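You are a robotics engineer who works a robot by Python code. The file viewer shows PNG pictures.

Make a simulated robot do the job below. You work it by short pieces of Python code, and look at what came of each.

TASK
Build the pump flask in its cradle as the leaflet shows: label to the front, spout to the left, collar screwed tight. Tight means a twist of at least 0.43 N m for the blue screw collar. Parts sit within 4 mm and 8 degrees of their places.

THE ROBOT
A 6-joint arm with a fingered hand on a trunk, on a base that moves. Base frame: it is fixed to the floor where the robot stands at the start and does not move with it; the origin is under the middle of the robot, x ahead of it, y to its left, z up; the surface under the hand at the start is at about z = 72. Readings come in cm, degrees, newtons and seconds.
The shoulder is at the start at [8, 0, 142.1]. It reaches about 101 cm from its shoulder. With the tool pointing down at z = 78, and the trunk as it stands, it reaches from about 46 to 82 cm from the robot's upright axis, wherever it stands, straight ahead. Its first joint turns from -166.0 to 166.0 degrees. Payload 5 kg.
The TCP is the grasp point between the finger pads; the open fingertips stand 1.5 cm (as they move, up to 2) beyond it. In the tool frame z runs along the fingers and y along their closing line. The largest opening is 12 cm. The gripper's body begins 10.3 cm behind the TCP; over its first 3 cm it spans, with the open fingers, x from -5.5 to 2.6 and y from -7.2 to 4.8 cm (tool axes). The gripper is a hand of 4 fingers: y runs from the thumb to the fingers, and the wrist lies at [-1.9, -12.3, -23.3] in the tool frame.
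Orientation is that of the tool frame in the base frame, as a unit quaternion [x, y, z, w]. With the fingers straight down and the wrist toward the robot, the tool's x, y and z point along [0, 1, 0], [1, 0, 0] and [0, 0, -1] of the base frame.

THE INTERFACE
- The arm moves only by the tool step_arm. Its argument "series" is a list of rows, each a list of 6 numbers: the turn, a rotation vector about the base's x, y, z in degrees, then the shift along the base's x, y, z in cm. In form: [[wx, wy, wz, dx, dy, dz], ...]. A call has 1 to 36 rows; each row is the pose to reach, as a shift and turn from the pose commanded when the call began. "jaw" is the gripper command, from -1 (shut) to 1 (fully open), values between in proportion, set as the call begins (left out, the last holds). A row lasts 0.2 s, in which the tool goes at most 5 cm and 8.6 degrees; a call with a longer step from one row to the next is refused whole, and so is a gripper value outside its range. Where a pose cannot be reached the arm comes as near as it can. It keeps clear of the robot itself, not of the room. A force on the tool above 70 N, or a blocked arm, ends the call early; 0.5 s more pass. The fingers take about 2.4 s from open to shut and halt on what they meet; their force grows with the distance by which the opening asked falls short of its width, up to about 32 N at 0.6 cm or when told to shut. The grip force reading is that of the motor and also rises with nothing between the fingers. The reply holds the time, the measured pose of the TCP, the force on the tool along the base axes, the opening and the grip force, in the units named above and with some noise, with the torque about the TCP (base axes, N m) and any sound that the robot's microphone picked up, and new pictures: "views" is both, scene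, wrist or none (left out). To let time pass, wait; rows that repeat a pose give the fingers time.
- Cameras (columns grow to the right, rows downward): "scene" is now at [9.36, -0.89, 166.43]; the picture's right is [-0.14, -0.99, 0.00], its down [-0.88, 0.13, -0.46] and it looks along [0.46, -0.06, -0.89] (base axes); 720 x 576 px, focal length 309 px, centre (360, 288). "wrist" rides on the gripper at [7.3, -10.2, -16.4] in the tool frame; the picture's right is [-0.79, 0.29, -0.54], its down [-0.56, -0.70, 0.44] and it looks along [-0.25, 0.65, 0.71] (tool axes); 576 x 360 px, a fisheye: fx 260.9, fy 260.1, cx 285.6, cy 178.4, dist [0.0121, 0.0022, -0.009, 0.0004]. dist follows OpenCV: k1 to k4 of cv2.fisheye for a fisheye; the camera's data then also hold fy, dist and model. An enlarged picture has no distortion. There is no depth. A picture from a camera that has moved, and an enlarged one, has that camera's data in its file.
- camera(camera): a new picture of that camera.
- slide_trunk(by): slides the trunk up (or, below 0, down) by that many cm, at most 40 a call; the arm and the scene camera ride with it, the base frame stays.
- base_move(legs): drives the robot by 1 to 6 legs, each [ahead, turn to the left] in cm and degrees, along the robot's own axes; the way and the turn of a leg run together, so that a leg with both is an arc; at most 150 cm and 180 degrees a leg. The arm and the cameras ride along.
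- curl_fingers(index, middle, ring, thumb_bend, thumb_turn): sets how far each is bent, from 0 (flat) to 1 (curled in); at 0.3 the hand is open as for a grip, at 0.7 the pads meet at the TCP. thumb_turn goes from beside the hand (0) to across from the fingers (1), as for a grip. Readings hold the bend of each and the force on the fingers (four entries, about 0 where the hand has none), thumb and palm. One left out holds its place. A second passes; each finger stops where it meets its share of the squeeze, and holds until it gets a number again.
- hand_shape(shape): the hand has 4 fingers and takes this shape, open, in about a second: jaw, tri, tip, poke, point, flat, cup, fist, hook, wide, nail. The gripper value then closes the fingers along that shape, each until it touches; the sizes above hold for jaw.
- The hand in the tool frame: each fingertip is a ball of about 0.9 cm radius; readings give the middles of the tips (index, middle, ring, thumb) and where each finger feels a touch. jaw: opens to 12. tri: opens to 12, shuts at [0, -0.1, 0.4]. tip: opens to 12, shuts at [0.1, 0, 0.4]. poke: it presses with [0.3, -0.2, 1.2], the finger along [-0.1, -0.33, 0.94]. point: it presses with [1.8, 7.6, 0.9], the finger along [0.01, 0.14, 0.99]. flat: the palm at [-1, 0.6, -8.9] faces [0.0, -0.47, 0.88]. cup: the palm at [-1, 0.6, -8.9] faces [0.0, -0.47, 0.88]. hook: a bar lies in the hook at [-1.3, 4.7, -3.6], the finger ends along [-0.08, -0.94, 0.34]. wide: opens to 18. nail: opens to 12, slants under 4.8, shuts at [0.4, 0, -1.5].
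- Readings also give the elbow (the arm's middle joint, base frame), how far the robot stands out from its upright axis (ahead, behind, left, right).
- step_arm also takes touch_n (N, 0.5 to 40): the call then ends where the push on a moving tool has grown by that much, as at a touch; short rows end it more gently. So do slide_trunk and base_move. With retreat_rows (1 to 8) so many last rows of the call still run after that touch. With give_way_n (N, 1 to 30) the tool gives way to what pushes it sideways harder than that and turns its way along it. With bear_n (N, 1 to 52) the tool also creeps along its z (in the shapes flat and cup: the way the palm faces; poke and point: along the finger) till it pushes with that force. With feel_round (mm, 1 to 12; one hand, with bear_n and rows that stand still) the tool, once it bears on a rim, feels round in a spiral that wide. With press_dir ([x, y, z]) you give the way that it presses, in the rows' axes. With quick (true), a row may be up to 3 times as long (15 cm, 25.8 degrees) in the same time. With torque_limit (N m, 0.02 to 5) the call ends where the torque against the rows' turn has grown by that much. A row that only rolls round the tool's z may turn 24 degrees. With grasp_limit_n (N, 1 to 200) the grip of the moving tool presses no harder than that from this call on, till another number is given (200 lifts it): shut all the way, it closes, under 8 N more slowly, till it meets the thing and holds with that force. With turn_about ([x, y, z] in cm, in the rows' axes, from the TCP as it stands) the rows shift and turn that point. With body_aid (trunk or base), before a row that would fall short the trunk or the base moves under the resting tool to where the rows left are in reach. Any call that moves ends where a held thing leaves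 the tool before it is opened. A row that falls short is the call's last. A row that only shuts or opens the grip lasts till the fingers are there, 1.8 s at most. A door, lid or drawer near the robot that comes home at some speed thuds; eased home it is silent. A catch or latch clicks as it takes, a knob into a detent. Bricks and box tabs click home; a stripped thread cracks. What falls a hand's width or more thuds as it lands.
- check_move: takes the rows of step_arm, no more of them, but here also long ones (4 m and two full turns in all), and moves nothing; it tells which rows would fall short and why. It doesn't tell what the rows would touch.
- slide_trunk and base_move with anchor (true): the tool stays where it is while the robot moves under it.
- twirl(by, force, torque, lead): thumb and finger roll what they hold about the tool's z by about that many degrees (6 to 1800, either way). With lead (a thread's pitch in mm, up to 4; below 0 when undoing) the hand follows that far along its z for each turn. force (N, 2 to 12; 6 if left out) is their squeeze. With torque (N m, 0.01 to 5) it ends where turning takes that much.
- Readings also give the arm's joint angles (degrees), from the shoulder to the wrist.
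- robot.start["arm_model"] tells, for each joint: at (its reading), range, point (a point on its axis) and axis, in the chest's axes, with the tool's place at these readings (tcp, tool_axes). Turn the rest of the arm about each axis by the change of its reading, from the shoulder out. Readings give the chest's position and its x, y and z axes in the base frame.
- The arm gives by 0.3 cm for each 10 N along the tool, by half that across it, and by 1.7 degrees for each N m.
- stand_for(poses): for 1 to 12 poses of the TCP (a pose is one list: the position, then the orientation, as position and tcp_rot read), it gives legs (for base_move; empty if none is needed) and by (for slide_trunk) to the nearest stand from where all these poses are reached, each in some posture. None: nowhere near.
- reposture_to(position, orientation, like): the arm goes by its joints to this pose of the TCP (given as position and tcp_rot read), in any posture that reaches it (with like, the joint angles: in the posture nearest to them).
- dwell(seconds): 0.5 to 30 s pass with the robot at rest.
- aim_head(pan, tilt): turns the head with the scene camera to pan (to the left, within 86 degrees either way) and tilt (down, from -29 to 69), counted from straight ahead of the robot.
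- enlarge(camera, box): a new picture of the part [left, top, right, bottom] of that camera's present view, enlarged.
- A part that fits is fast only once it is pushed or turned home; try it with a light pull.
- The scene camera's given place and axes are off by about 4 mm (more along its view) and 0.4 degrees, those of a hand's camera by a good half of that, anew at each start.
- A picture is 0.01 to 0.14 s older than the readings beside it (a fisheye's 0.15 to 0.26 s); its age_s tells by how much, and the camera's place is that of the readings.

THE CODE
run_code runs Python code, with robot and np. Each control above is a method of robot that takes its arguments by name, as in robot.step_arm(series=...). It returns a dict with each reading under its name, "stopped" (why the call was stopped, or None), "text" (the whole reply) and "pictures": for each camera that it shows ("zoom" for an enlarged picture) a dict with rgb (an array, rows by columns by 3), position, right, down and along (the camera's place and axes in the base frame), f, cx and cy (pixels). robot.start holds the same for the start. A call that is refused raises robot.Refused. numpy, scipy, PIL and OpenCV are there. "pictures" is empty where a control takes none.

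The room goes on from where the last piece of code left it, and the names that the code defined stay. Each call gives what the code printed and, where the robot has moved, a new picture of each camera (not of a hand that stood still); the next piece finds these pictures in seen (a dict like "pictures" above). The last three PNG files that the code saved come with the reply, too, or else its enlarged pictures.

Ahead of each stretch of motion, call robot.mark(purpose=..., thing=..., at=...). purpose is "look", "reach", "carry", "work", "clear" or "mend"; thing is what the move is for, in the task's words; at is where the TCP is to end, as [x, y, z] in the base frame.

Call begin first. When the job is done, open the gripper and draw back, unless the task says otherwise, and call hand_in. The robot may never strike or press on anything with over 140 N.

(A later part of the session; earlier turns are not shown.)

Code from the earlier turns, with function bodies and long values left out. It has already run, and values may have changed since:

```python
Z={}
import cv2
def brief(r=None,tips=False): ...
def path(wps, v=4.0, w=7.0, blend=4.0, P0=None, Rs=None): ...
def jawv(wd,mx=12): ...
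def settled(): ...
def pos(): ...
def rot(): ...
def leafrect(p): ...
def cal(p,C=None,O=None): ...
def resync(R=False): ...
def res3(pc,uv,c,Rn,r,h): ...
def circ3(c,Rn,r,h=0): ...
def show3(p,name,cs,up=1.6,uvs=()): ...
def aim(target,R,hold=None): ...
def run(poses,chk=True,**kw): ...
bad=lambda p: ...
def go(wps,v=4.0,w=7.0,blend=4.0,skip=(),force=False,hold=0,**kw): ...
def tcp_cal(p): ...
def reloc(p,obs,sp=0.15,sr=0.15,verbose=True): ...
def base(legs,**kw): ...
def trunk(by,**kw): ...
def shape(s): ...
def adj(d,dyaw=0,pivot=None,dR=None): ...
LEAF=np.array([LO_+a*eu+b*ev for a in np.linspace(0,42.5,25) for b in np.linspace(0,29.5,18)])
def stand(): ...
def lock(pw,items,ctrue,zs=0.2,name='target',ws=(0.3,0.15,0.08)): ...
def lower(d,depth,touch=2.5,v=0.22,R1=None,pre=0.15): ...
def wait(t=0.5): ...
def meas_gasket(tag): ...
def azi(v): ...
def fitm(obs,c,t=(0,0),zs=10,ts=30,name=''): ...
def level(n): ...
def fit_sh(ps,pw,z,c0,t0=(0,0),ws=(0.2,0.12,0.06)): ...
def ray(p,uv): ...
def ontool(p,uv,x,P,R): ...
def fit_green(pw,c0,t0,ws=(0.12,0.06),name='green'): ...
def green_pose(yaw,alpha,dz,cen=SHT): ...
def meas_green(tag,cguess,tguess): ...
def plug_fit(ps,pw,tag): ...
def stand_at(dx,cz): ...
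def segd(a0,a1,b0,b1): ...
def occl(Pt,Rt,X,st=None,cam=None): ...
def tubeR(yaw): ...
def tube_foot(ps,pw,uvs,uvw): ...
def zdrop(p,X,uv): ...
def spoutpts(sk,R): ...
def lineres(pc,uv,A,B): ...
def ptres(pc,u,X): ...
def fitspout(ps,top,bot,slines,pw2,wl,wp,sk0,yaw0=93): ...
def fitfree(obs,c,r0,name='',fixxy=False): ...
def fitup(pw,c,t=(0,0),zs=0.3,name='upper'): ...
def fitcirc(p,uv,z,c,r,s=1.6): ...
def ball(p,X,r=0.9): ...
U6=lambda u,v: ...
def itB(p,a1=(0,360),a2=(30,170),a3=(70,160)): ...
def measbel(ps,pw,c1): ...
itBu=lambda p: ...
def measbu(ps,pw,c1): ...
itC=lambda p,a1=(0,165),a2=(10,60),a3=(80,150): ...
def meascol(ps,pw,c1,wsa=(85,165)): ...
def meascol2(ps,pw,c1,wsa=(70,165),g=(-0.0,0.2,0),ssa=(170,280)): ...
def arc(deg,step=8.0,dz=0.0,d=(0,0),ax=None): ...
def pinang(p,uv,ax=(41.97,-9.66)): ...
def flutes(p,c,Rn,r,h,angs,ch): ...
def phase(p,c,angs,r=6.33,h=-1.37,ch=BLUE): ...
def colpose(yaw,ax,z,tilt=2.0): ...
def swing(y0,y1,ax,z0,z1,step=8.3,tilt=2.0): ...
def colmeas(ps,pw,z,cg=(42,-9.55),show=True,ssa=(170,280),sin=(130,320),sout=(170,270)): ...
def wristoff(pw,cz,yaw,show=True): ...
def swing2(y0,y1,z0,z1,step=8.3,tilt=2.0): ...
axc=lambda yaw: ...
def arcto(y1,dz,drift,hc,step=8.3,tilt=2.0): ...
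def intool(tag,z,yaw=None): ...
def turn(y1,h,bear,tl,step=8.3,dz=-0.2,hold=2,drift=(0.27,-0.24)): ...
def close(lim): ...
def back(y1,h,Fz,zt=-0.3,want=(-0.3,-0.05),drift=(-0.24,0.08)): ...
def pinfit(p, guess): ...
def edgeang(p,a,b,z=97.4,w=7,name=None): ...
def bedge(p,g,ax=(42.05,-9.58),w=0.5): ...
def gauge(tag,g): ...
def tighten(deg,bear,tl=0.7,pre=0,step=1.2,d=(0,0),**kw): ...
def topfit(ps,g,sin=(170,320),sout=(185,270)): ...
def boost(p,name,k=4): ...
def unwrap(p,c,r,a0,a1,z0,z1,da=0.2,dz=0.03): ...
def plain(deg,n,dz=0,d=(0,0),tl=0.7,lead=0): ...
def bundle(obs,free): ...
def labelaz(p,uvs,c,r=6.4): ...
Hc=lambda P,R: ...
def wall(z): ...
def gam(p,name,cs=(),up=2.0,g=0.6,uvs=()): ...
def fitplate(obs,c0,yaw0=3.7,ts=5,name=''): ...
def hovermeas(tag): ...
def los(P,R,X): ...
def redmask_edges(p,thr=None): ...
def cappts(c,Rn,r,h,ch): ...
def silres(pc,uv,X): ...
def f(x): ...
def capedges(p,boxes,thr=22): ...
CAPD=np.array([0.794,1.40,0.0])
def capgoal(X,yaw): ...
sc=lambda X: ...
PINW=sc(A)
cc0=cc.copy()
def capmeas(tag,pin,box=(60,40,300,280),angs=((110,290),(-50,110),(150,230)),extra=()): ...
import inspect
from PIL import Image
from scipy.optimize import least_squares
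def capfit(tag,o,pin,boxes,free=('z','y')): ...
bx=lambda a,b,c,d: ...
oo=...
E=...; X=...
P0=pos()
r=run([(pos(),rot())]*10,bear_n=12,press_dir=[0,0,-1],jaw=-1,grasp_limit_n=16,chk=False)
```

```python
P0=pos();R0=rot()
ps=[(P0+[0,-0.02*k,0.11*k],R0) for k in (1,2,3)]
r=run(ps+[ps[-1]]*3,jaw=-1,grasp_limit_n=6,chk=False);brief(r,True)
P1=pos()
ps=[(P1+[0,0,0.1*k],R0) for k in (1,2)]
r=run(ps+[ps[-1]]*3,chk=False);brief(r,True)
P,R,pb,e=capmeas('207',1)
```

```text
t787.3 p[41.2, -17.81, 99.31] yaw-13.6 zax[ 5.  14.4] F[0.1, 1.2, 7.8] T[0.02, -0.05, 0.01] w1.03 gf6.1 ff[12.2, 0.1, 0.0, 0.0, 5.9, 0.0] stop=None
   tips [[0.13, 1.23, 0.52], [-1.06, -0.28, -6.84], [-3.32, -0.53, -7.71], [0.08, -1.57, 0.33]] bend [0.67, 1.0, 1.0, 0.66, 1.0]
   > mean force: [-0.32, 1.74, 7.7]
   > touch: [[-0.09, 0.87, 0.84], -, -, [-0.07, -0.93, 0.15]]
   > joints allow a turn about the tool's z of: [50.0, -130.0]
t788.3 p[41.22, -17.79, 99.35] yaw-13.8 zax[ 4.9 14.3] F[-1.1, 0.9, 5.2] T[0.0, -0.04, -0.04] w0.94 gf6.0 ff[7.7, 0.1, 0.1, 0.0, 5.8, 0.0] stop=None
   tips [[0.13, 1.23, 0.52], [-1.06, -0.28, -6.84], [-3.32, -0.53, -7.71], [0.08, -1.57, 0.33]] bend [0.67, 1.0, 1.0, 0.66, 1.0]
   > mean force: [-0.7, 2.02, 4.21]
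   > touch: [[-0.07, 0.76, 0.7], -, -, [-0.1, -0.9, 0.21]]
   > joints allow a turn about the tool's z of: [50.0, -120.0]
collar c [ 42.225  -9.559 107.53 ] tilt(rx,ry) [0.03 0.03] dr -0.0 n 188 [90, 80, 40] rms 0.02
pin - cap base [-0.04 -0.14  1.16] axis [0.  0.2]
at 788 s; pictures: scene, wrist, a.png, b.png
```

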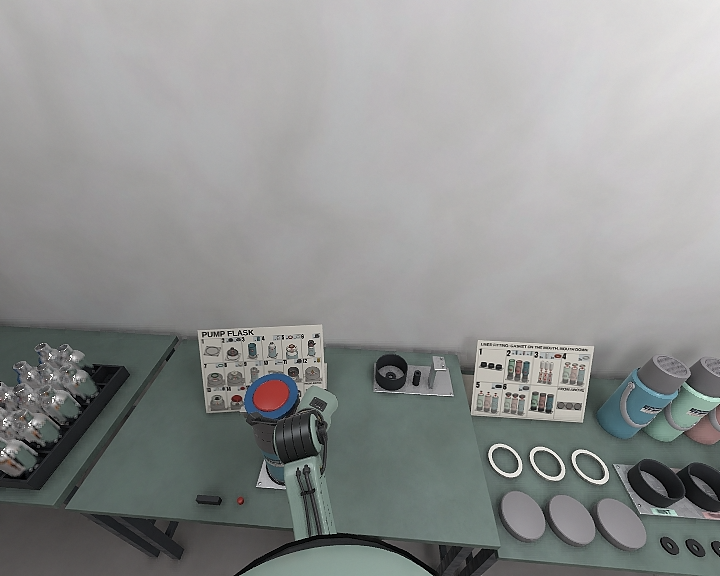

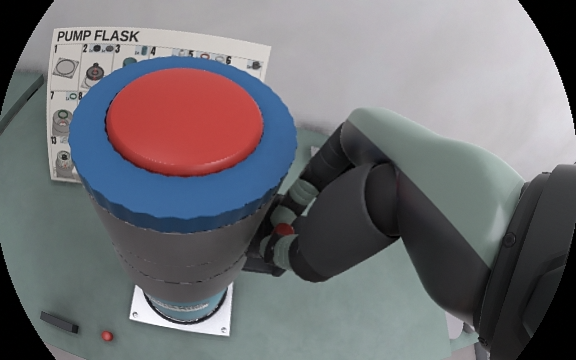

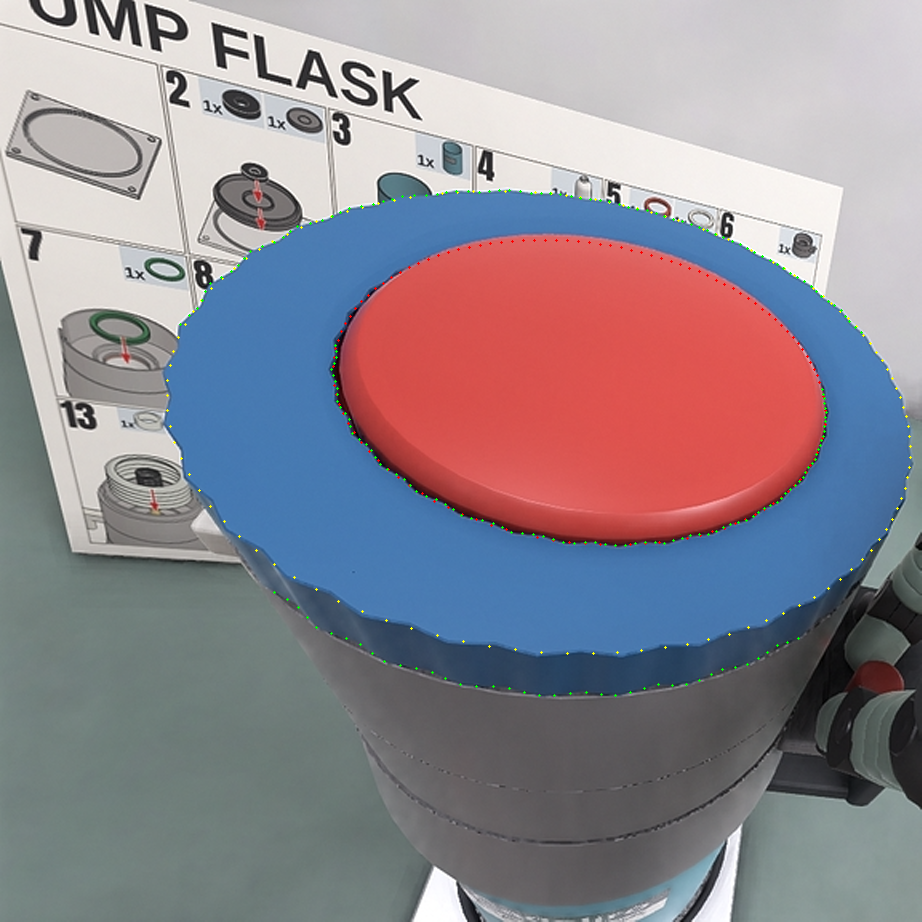

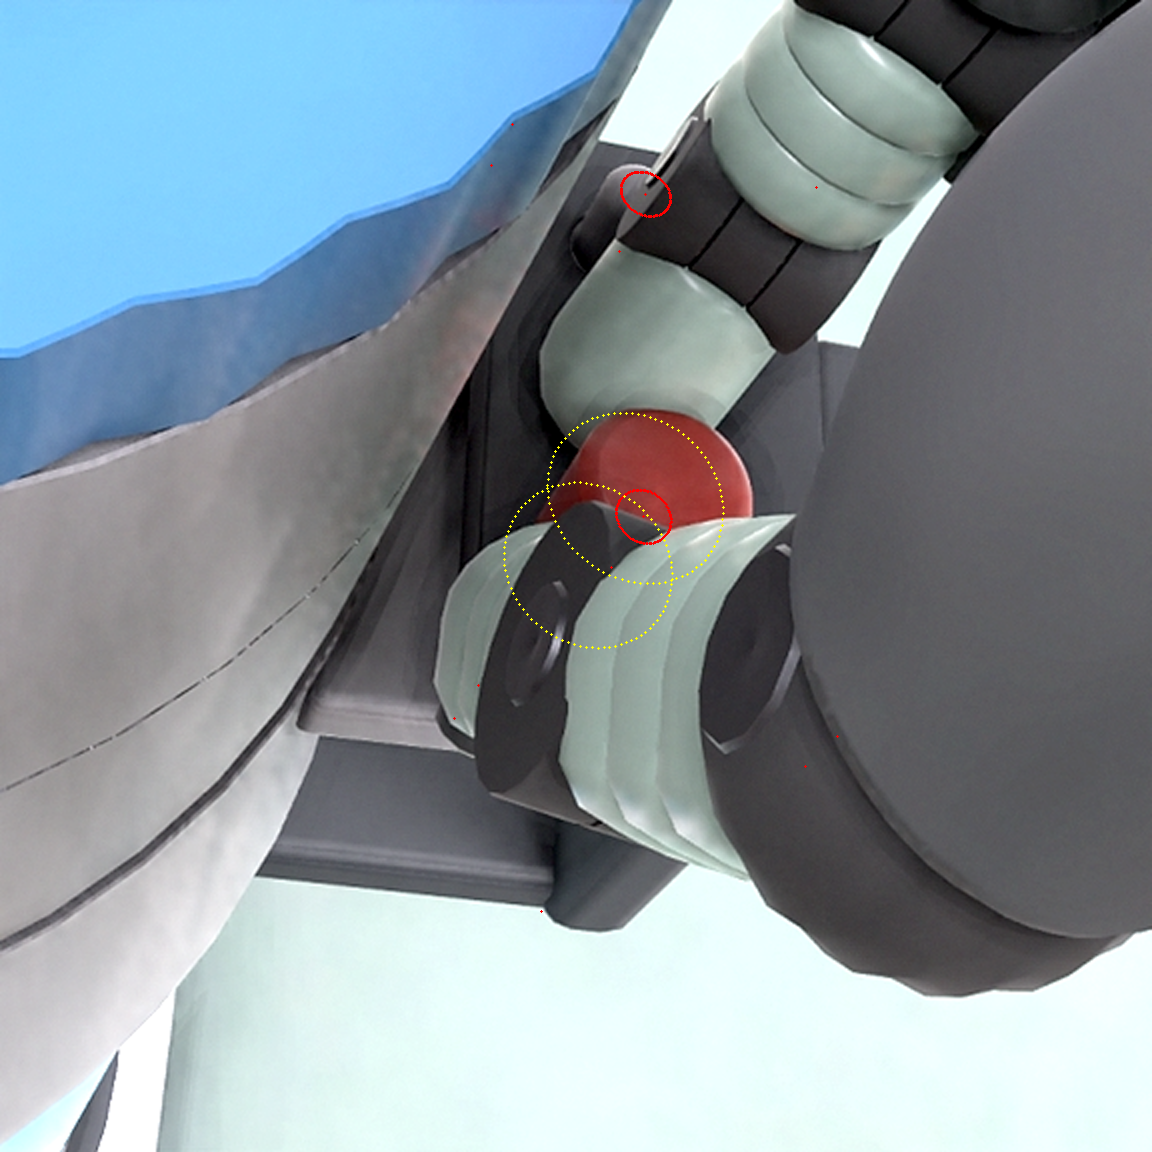

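```python
P1=pos()
ps=[(P1+[0,0.03*k,0.13*k],R0) for k in (1,2,3,4)]
r=run(ps+[ps[-1]]*3,chk=False);brief(r,True)
P,R,pb,e=capmeas('208',1)
```

```text
t789.8 p[41.11, -17.77, 99.74] yaw-13.8 zax[ 4.7 14.2] F[-1.1, 0.2, -0.4] T[-0.03, -0.02, 0.01] w1.15 gf3.1 ff[2.5, 0.1, 0.1, 0.1, 2.7, 0.0] stop=None
   tips [[0.19, 1.35, 0.51], [-1.06, -0.46, -6.44], [-3.33, -0.71, -7.3], [0.03, -1.59, 0.28]] bend [0.66, 0.98, 0.99, 0.66, 1.0]
   > mean force: [-0.21, 0.78, -0.38]
   > touch: [[0.02, 0.68, 0.46], -, -, [-0.23, -0.82, 0.33]]
   > joints allow a turn about the tool's z of: [40.0, -120.0]
collar c [ 42.172  -9.6   107.442] tilt(rx,ry) [0.01 0.02] dr -0.0 n 190 [90, 80, 40] rms 0.02
pin - cap base [-0.   -0.15  0.87] axis [0.2 0.3]
at 790 s; pictures: scene, wrist, a.png, b.png
```

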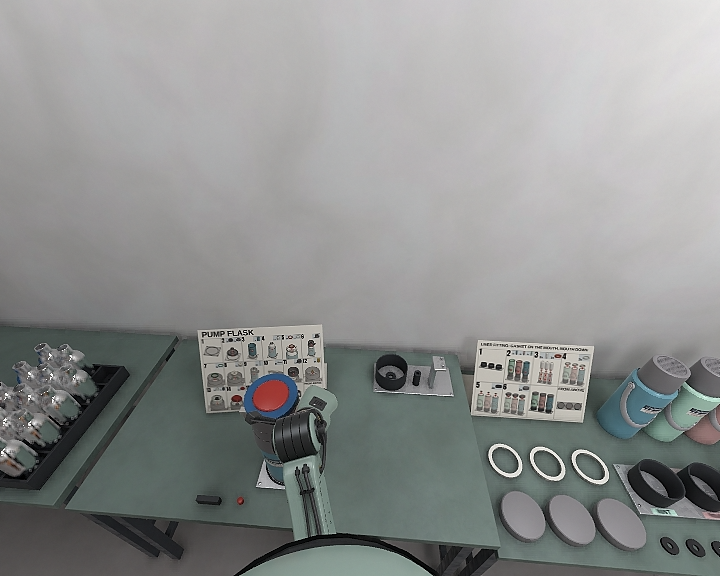

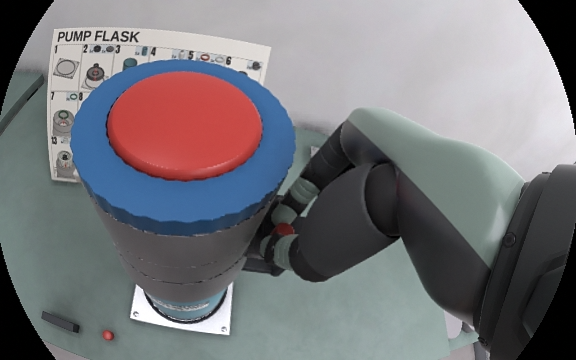

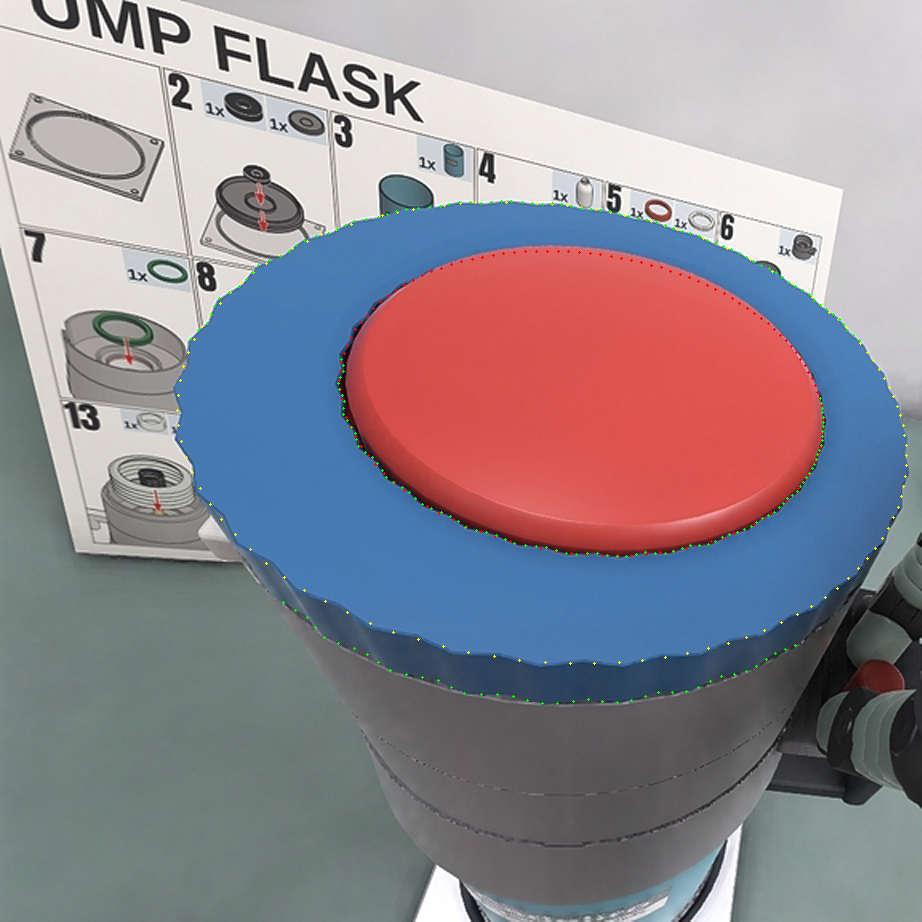

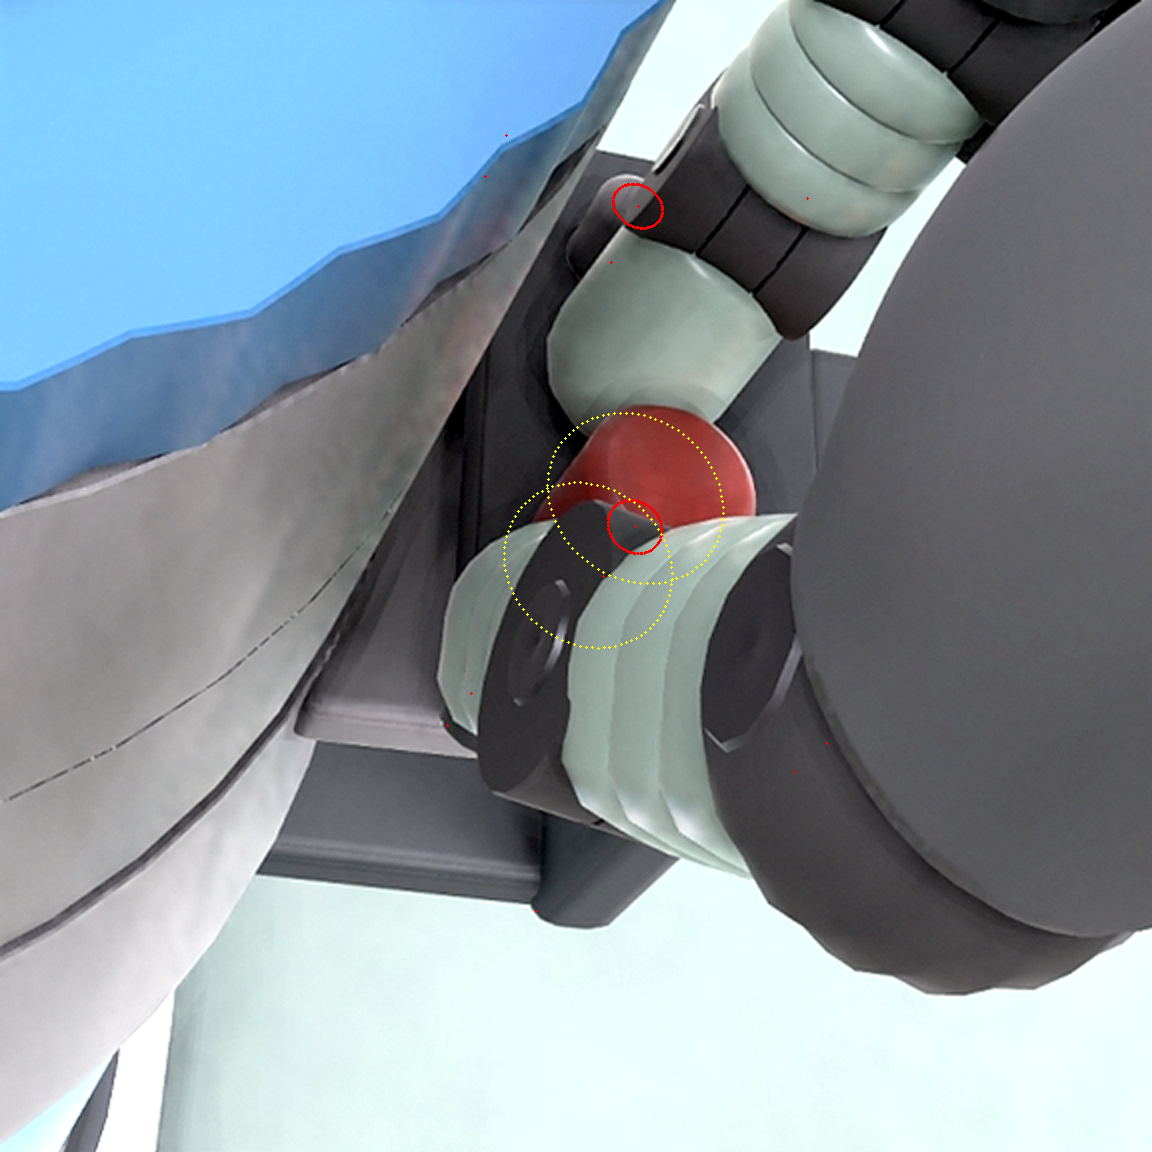

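```python
print(list(Z.keys())[:60])
import os
print([f for f in sorted(os.listdir('.')) if f.endswith('.png')][:200], os.getcwd())
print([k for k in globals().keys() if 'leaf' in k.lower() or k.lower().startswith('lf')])
```

```text
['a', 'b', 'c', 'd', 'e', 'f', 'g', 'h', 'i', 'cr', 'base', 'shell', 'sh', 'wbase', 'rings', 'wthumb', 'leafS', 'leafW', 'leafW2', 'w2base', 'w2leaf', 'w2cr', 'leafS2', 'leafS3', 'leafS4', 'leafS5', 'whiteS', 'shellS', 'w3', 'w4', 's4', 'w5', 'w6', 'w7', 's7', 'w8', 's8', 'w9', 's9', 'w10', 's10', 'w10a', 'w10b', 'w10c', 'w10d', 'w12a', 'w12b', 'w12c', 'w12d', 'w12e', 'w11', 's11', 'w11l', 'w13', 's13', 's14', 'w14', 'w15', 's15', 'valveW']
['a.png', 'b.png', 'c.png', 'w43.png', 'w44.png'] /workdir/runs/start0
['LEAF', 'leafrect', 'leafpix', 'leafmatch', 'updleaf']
at 790 s; pictures: none, as the robot has not moved
```

```python
ks=[k for k in Z if 'leaf' in k.lower()]
print(ks)
ims=[Z[k]['rgb'] for k in ks]
print([i.shape for i in ims])
W=576
rows=[]
for i in range(0,len(ims),3):
    row=[cv2.resize(im,(W,W)) for im in ims[i:i+3]]
    while len(row)<3: row.append(np.zeros((W,W,3),np.uint8))
    rows.append(np.hstack(row))
Image.fromarray(np.vstack(rows)).save('a.png')
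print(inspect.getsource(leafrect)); print(type(LEAF))
```

```text
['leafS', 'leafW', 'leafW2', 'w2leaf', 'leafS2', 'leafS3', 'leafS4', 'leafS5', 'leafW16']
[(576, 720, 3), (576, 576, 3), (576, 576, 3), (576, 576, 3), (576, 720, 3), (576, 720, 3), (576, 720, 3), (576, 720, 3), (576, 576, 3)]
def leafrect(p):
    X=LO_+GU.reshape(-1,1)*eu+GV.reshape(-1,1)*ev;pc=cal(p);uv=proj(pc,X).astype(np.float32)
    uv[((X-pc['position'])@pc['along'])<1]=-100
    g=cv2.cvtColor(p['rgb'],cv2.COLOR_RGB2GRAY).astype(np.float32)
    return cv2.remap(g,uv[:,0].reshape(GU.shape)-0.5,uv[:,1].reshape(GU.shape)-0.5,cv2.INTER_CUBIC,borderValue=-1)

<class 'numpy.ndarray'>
at 790 s; pictures: a.png
```

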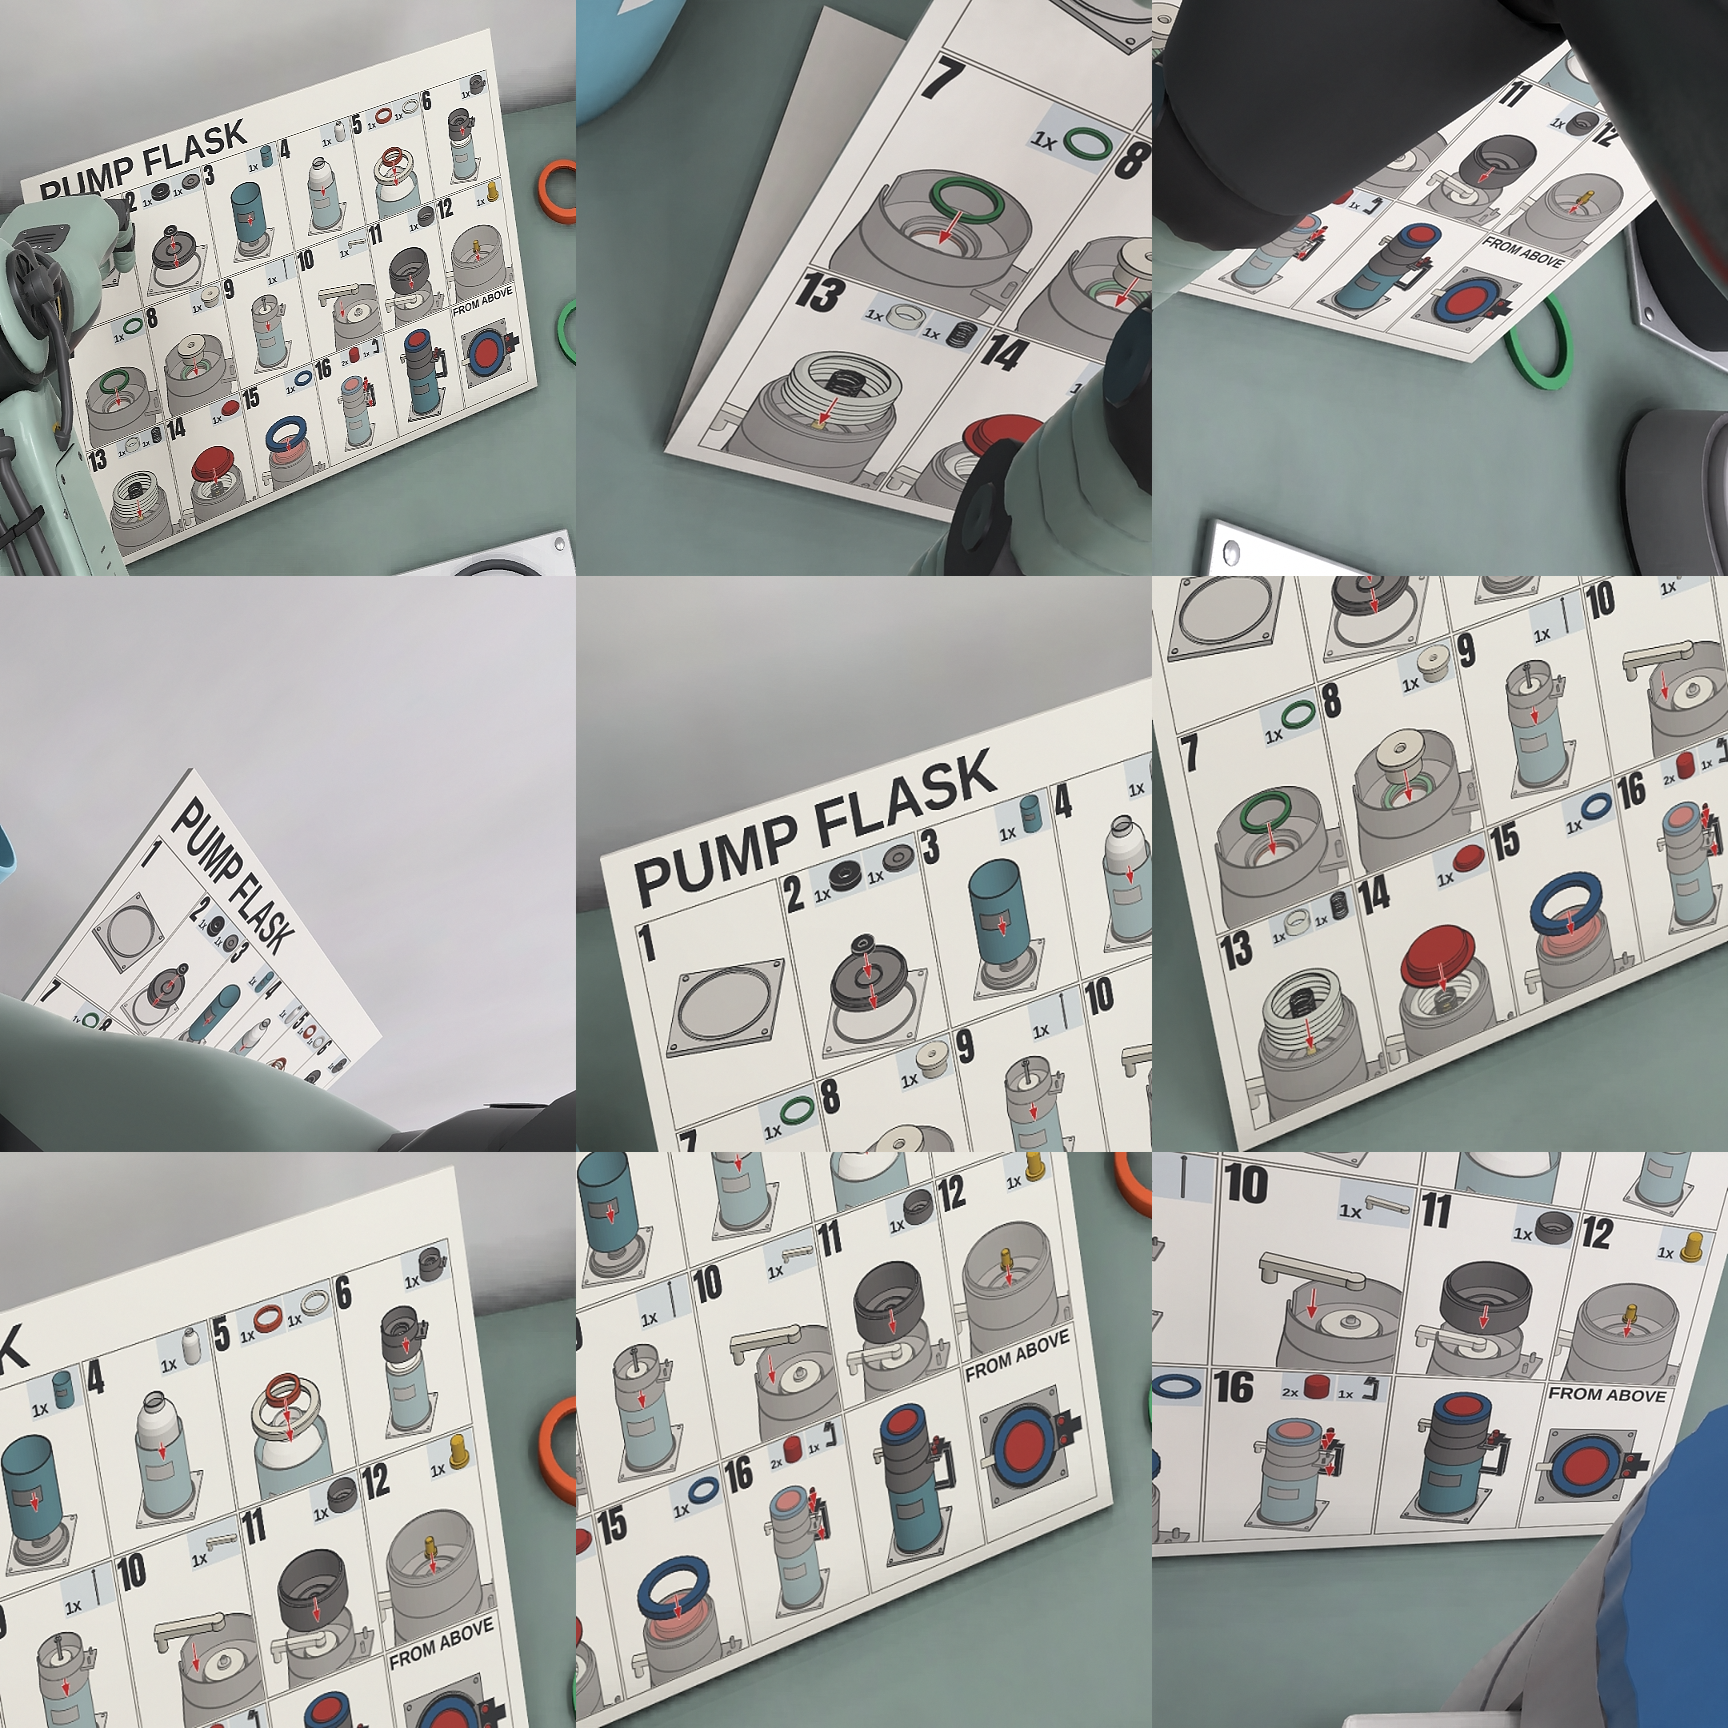

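```python
resync()
P,R=settled()
pinN=PINW[1]+(np.array([42.172,-9.6,107.442])-cc0)+[0.05,0.08,0]
print('pin',pinN,'P',P)
ti=np.array([0.25,1.85,0.5])
G=pinN+[0,0,0.9+0.9+0.35]-R0@ti
print('goal',G,G-P)
robot.mark(purpose='reach',thing='red cap',at=list(G.round(1)))
P0=pos()
ps=[(P0,R0)]*2+path([(P0+[0,0,1.55],R0),(G,R0)],v=0.6,w=3,blend=0.5)
r=run(ps+[ps[-1]]*2,jaw=jawv(2.1),grasp_limit_n=200,chk=False);brief(r,True)
P,R,pb,e=capmeas('209',1)
print('index',P+R@np.array(r['fingertips'][0]))
```

```text
pin [ 41.03884154 -17.90012311  98.90942586] P [ 40.98257197 -17.8945074   99.62255985]
goal [ 39.14143723 -17.82022334 101.41785705] [-1.84113474  0.07428407  1.7952972 ]
t793.4 p[39.36, -17.57, 101.46] yaw-13.8 zax[ 4.7 14.2] F[-0.3, -0.3, 0.3] T[-0.03, -0.01, -0.02] w1.96 gf0.0 ff[0.0, 0.0, 0.0, 0.0, 0.0, 0.0] stop=None
   tips [[0.14, 2.01, 0.54], [-1.26, -0.47, -5.64], [-3.34, -0.94, -6.5], [0.04, -2.01, 0.39]] bend [0.62, 0.93, 0.95, 0.63, 1.0]
   > mean force: [-0.13, -0.2, -0.07]
   > joints allow a turn about the tool's z of: [40.0, -120.0]
collar c [ 42.282  -9.562 107.547] tilt(rx,ry) [0.   0.03] dr -0.0 n 192 [90, 80, 40] rms 0.02
pin - cap base [ 1.86 -0.22 -0.97] axis [0.2 0.3]
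index [ 41.2591052  -18.00749849 101.12738562]
at 793 s; pictures: scene, wrist, a.png, b.png
```

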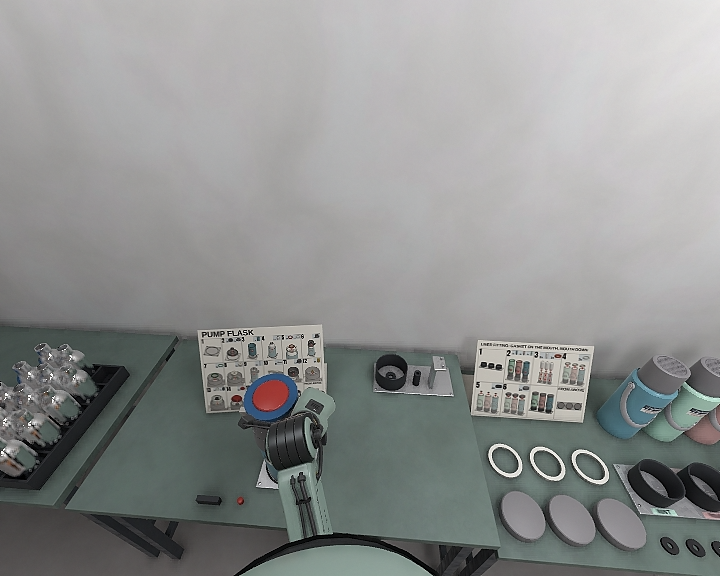

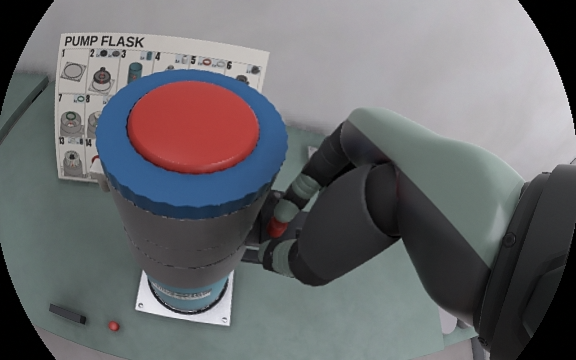

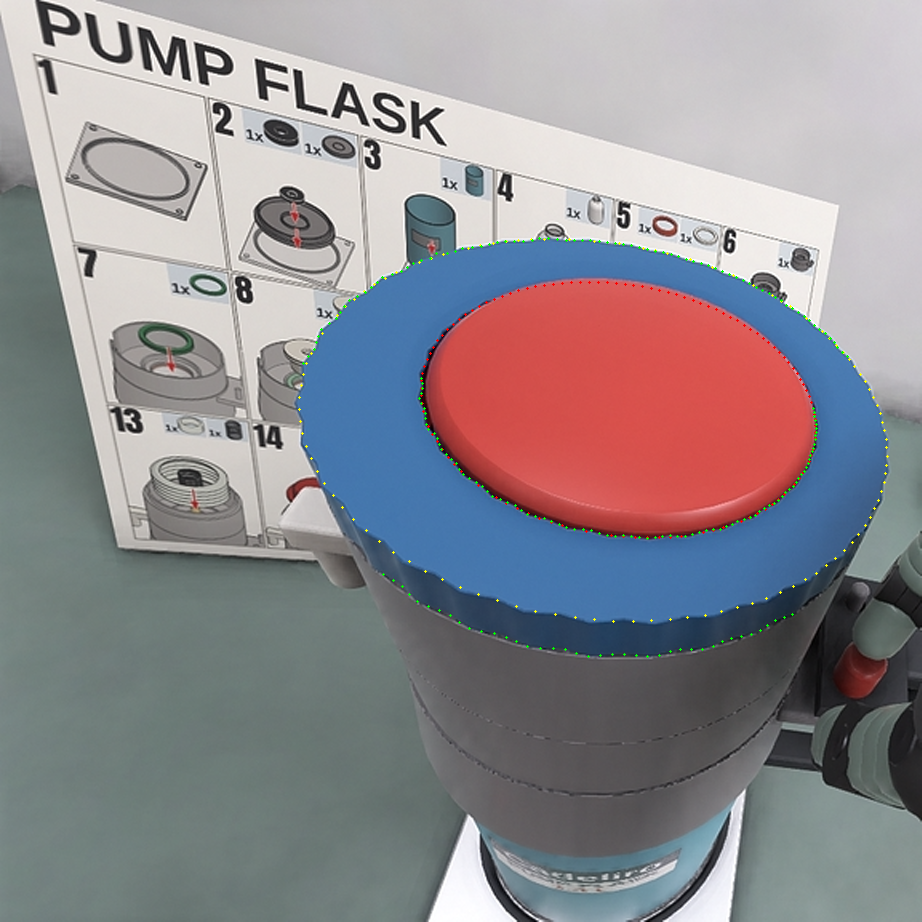

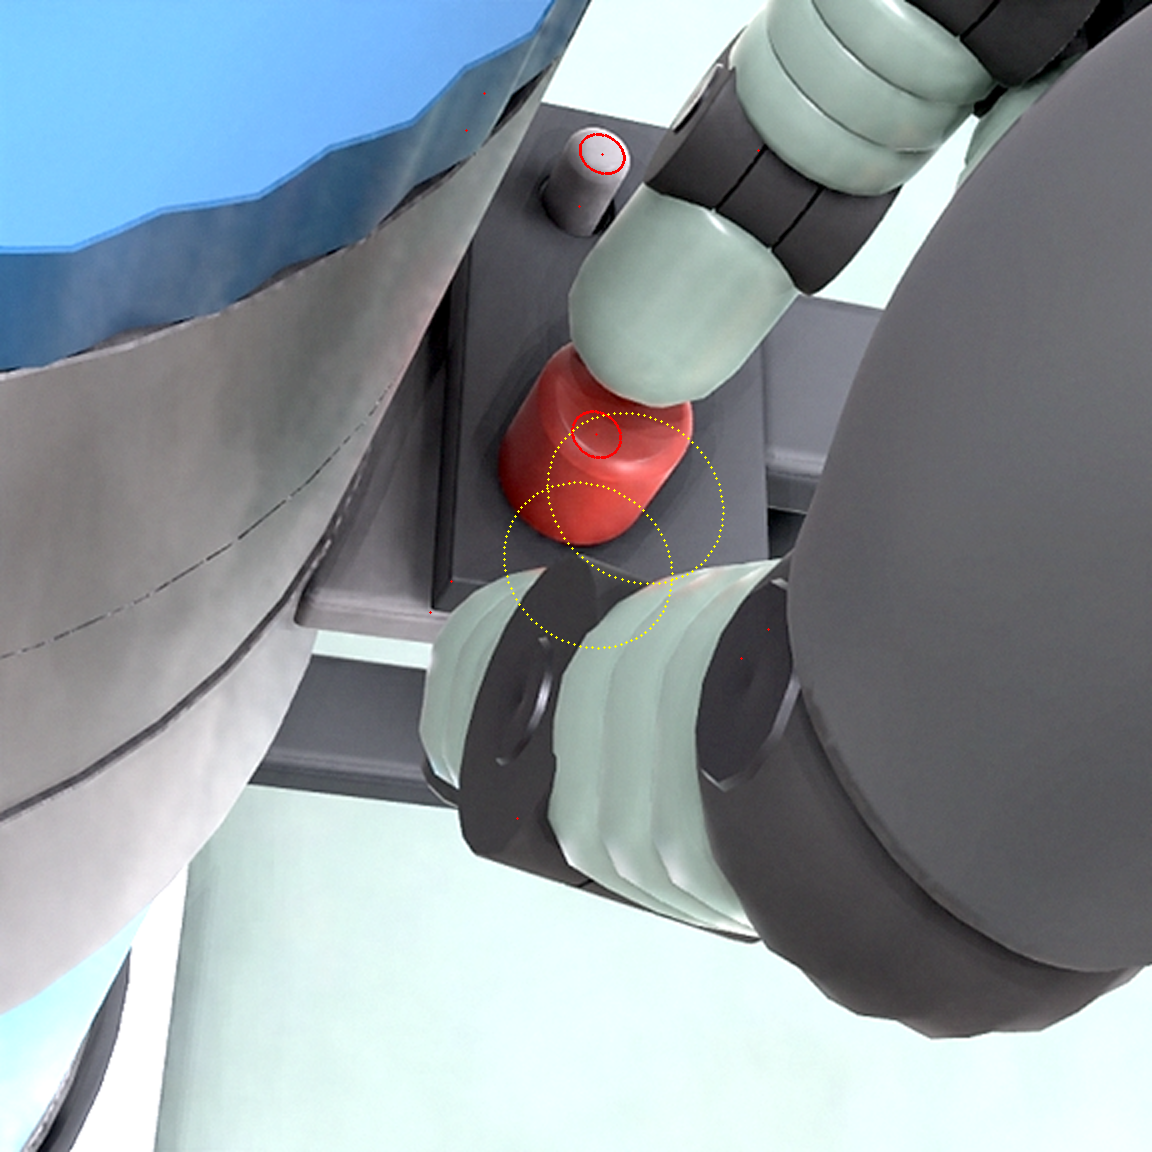

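```python
o209=np.array([42.282,-9.562,107.547])-cc0
x,E,X=capfit('w209',o209,1,[bx(480,350,560,560),bx(480,440,720,560),bx(670,408,720,560)])
gam(Z['w209'],'c.png',[X[np.r_[0:90,450:540]]],g=0.8,uvs=[E])
robot.mark(purpose='work',thing='red cap',at=[39.1,-17.7,100.6])
r=lower([-0.14,0.08,0],1.3,touch=2.0)
P0=pos()
r=run([(pos(),rot())]*10,bear_n=13,press_dir=[0,0,-1],chk=False);brief(r,True)
print('went',(pos()-P0).round(2))
P,R,pb,e=capmeas('210',1)
print('index',P+R@np.array(r['fingertips'][0]))
```

```text
w209 cap base - pin top [ 0.157 -0.099 -1.117] rms 0.012 120
t795.0 p[39.31, -17.55, 101.19] yaw-13.8 zax[ 4.7 14.2] F[1.0, -0.4, 1.1] T[-0.02, -0.01, 0.02] w1.99 gf0.0 ff[0.6, 0.0, 0.0, 0.0, 0.0, 0.1] stop=stopped in row 6: the force on the tool changed by as much as was asked; the commanded pose now lies on the row's line, as far along as the tool got
   tips [[0.18, 1.94, 0.48], [-1.26, -0.47, -5.64], [-3.34, -0.94, -6.5], [0.04, -2.01, 0.39]] bend [0.62, 0.93, 0.95, 0.63, 1.0]
   > touch: [[-0.44, 2.1, 1.49], -, -, -]
   > joints allow a turn about the tool's z of: [40.0, -120.0]
   > stopped in row 6: the force on the tool changed by as much as was asked; the commanded pose now lies on the row's line, as far along as the tool got
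   went [-0.07  0.   -0.21]
t797.4 p[39.34, -17.73, 100.99] yaw-13.9 zax[ 5.7 14.2] F[0.7, -1.2, 13.9] T[-0.09, -0.29, -0.01] w2.07 gf0.0 ff[14.3, 0.1, 0.0, 0.0, 0.0, 0.0] stop=None
   tips [[0.1, 1.94, 0.56], [-1.26, -0.47, -5.64], [-3.34, -0.94, -6.5], [0.04, -2.01, 0.39]] bend [0.62, 0.93, 0.95, 0.63, 1.0]
   > mean force: [0.7, -1.41, 11.36]
   > touch: [[-0.59, 2.12, 1.45], -, -, -]
   > joints allow a turn about the tool's z of: [40.0, -120.0]
went [-0.08  0.1  -0.27]
collar c [ 41.989  -9.508 107.493] tilt(rx,ry) [0.03 0.03] dr -0.0 n 190 [90, 80, 40] rms 0.02
pin - cap base [ 1.78 -0.24 -0.39] axis [-0.6  0.2]
index [ 40.94958911 -17.95048102 100.49209858]
at 797 s; pictures: scene, wrist, c.png, a.png, b.png
```

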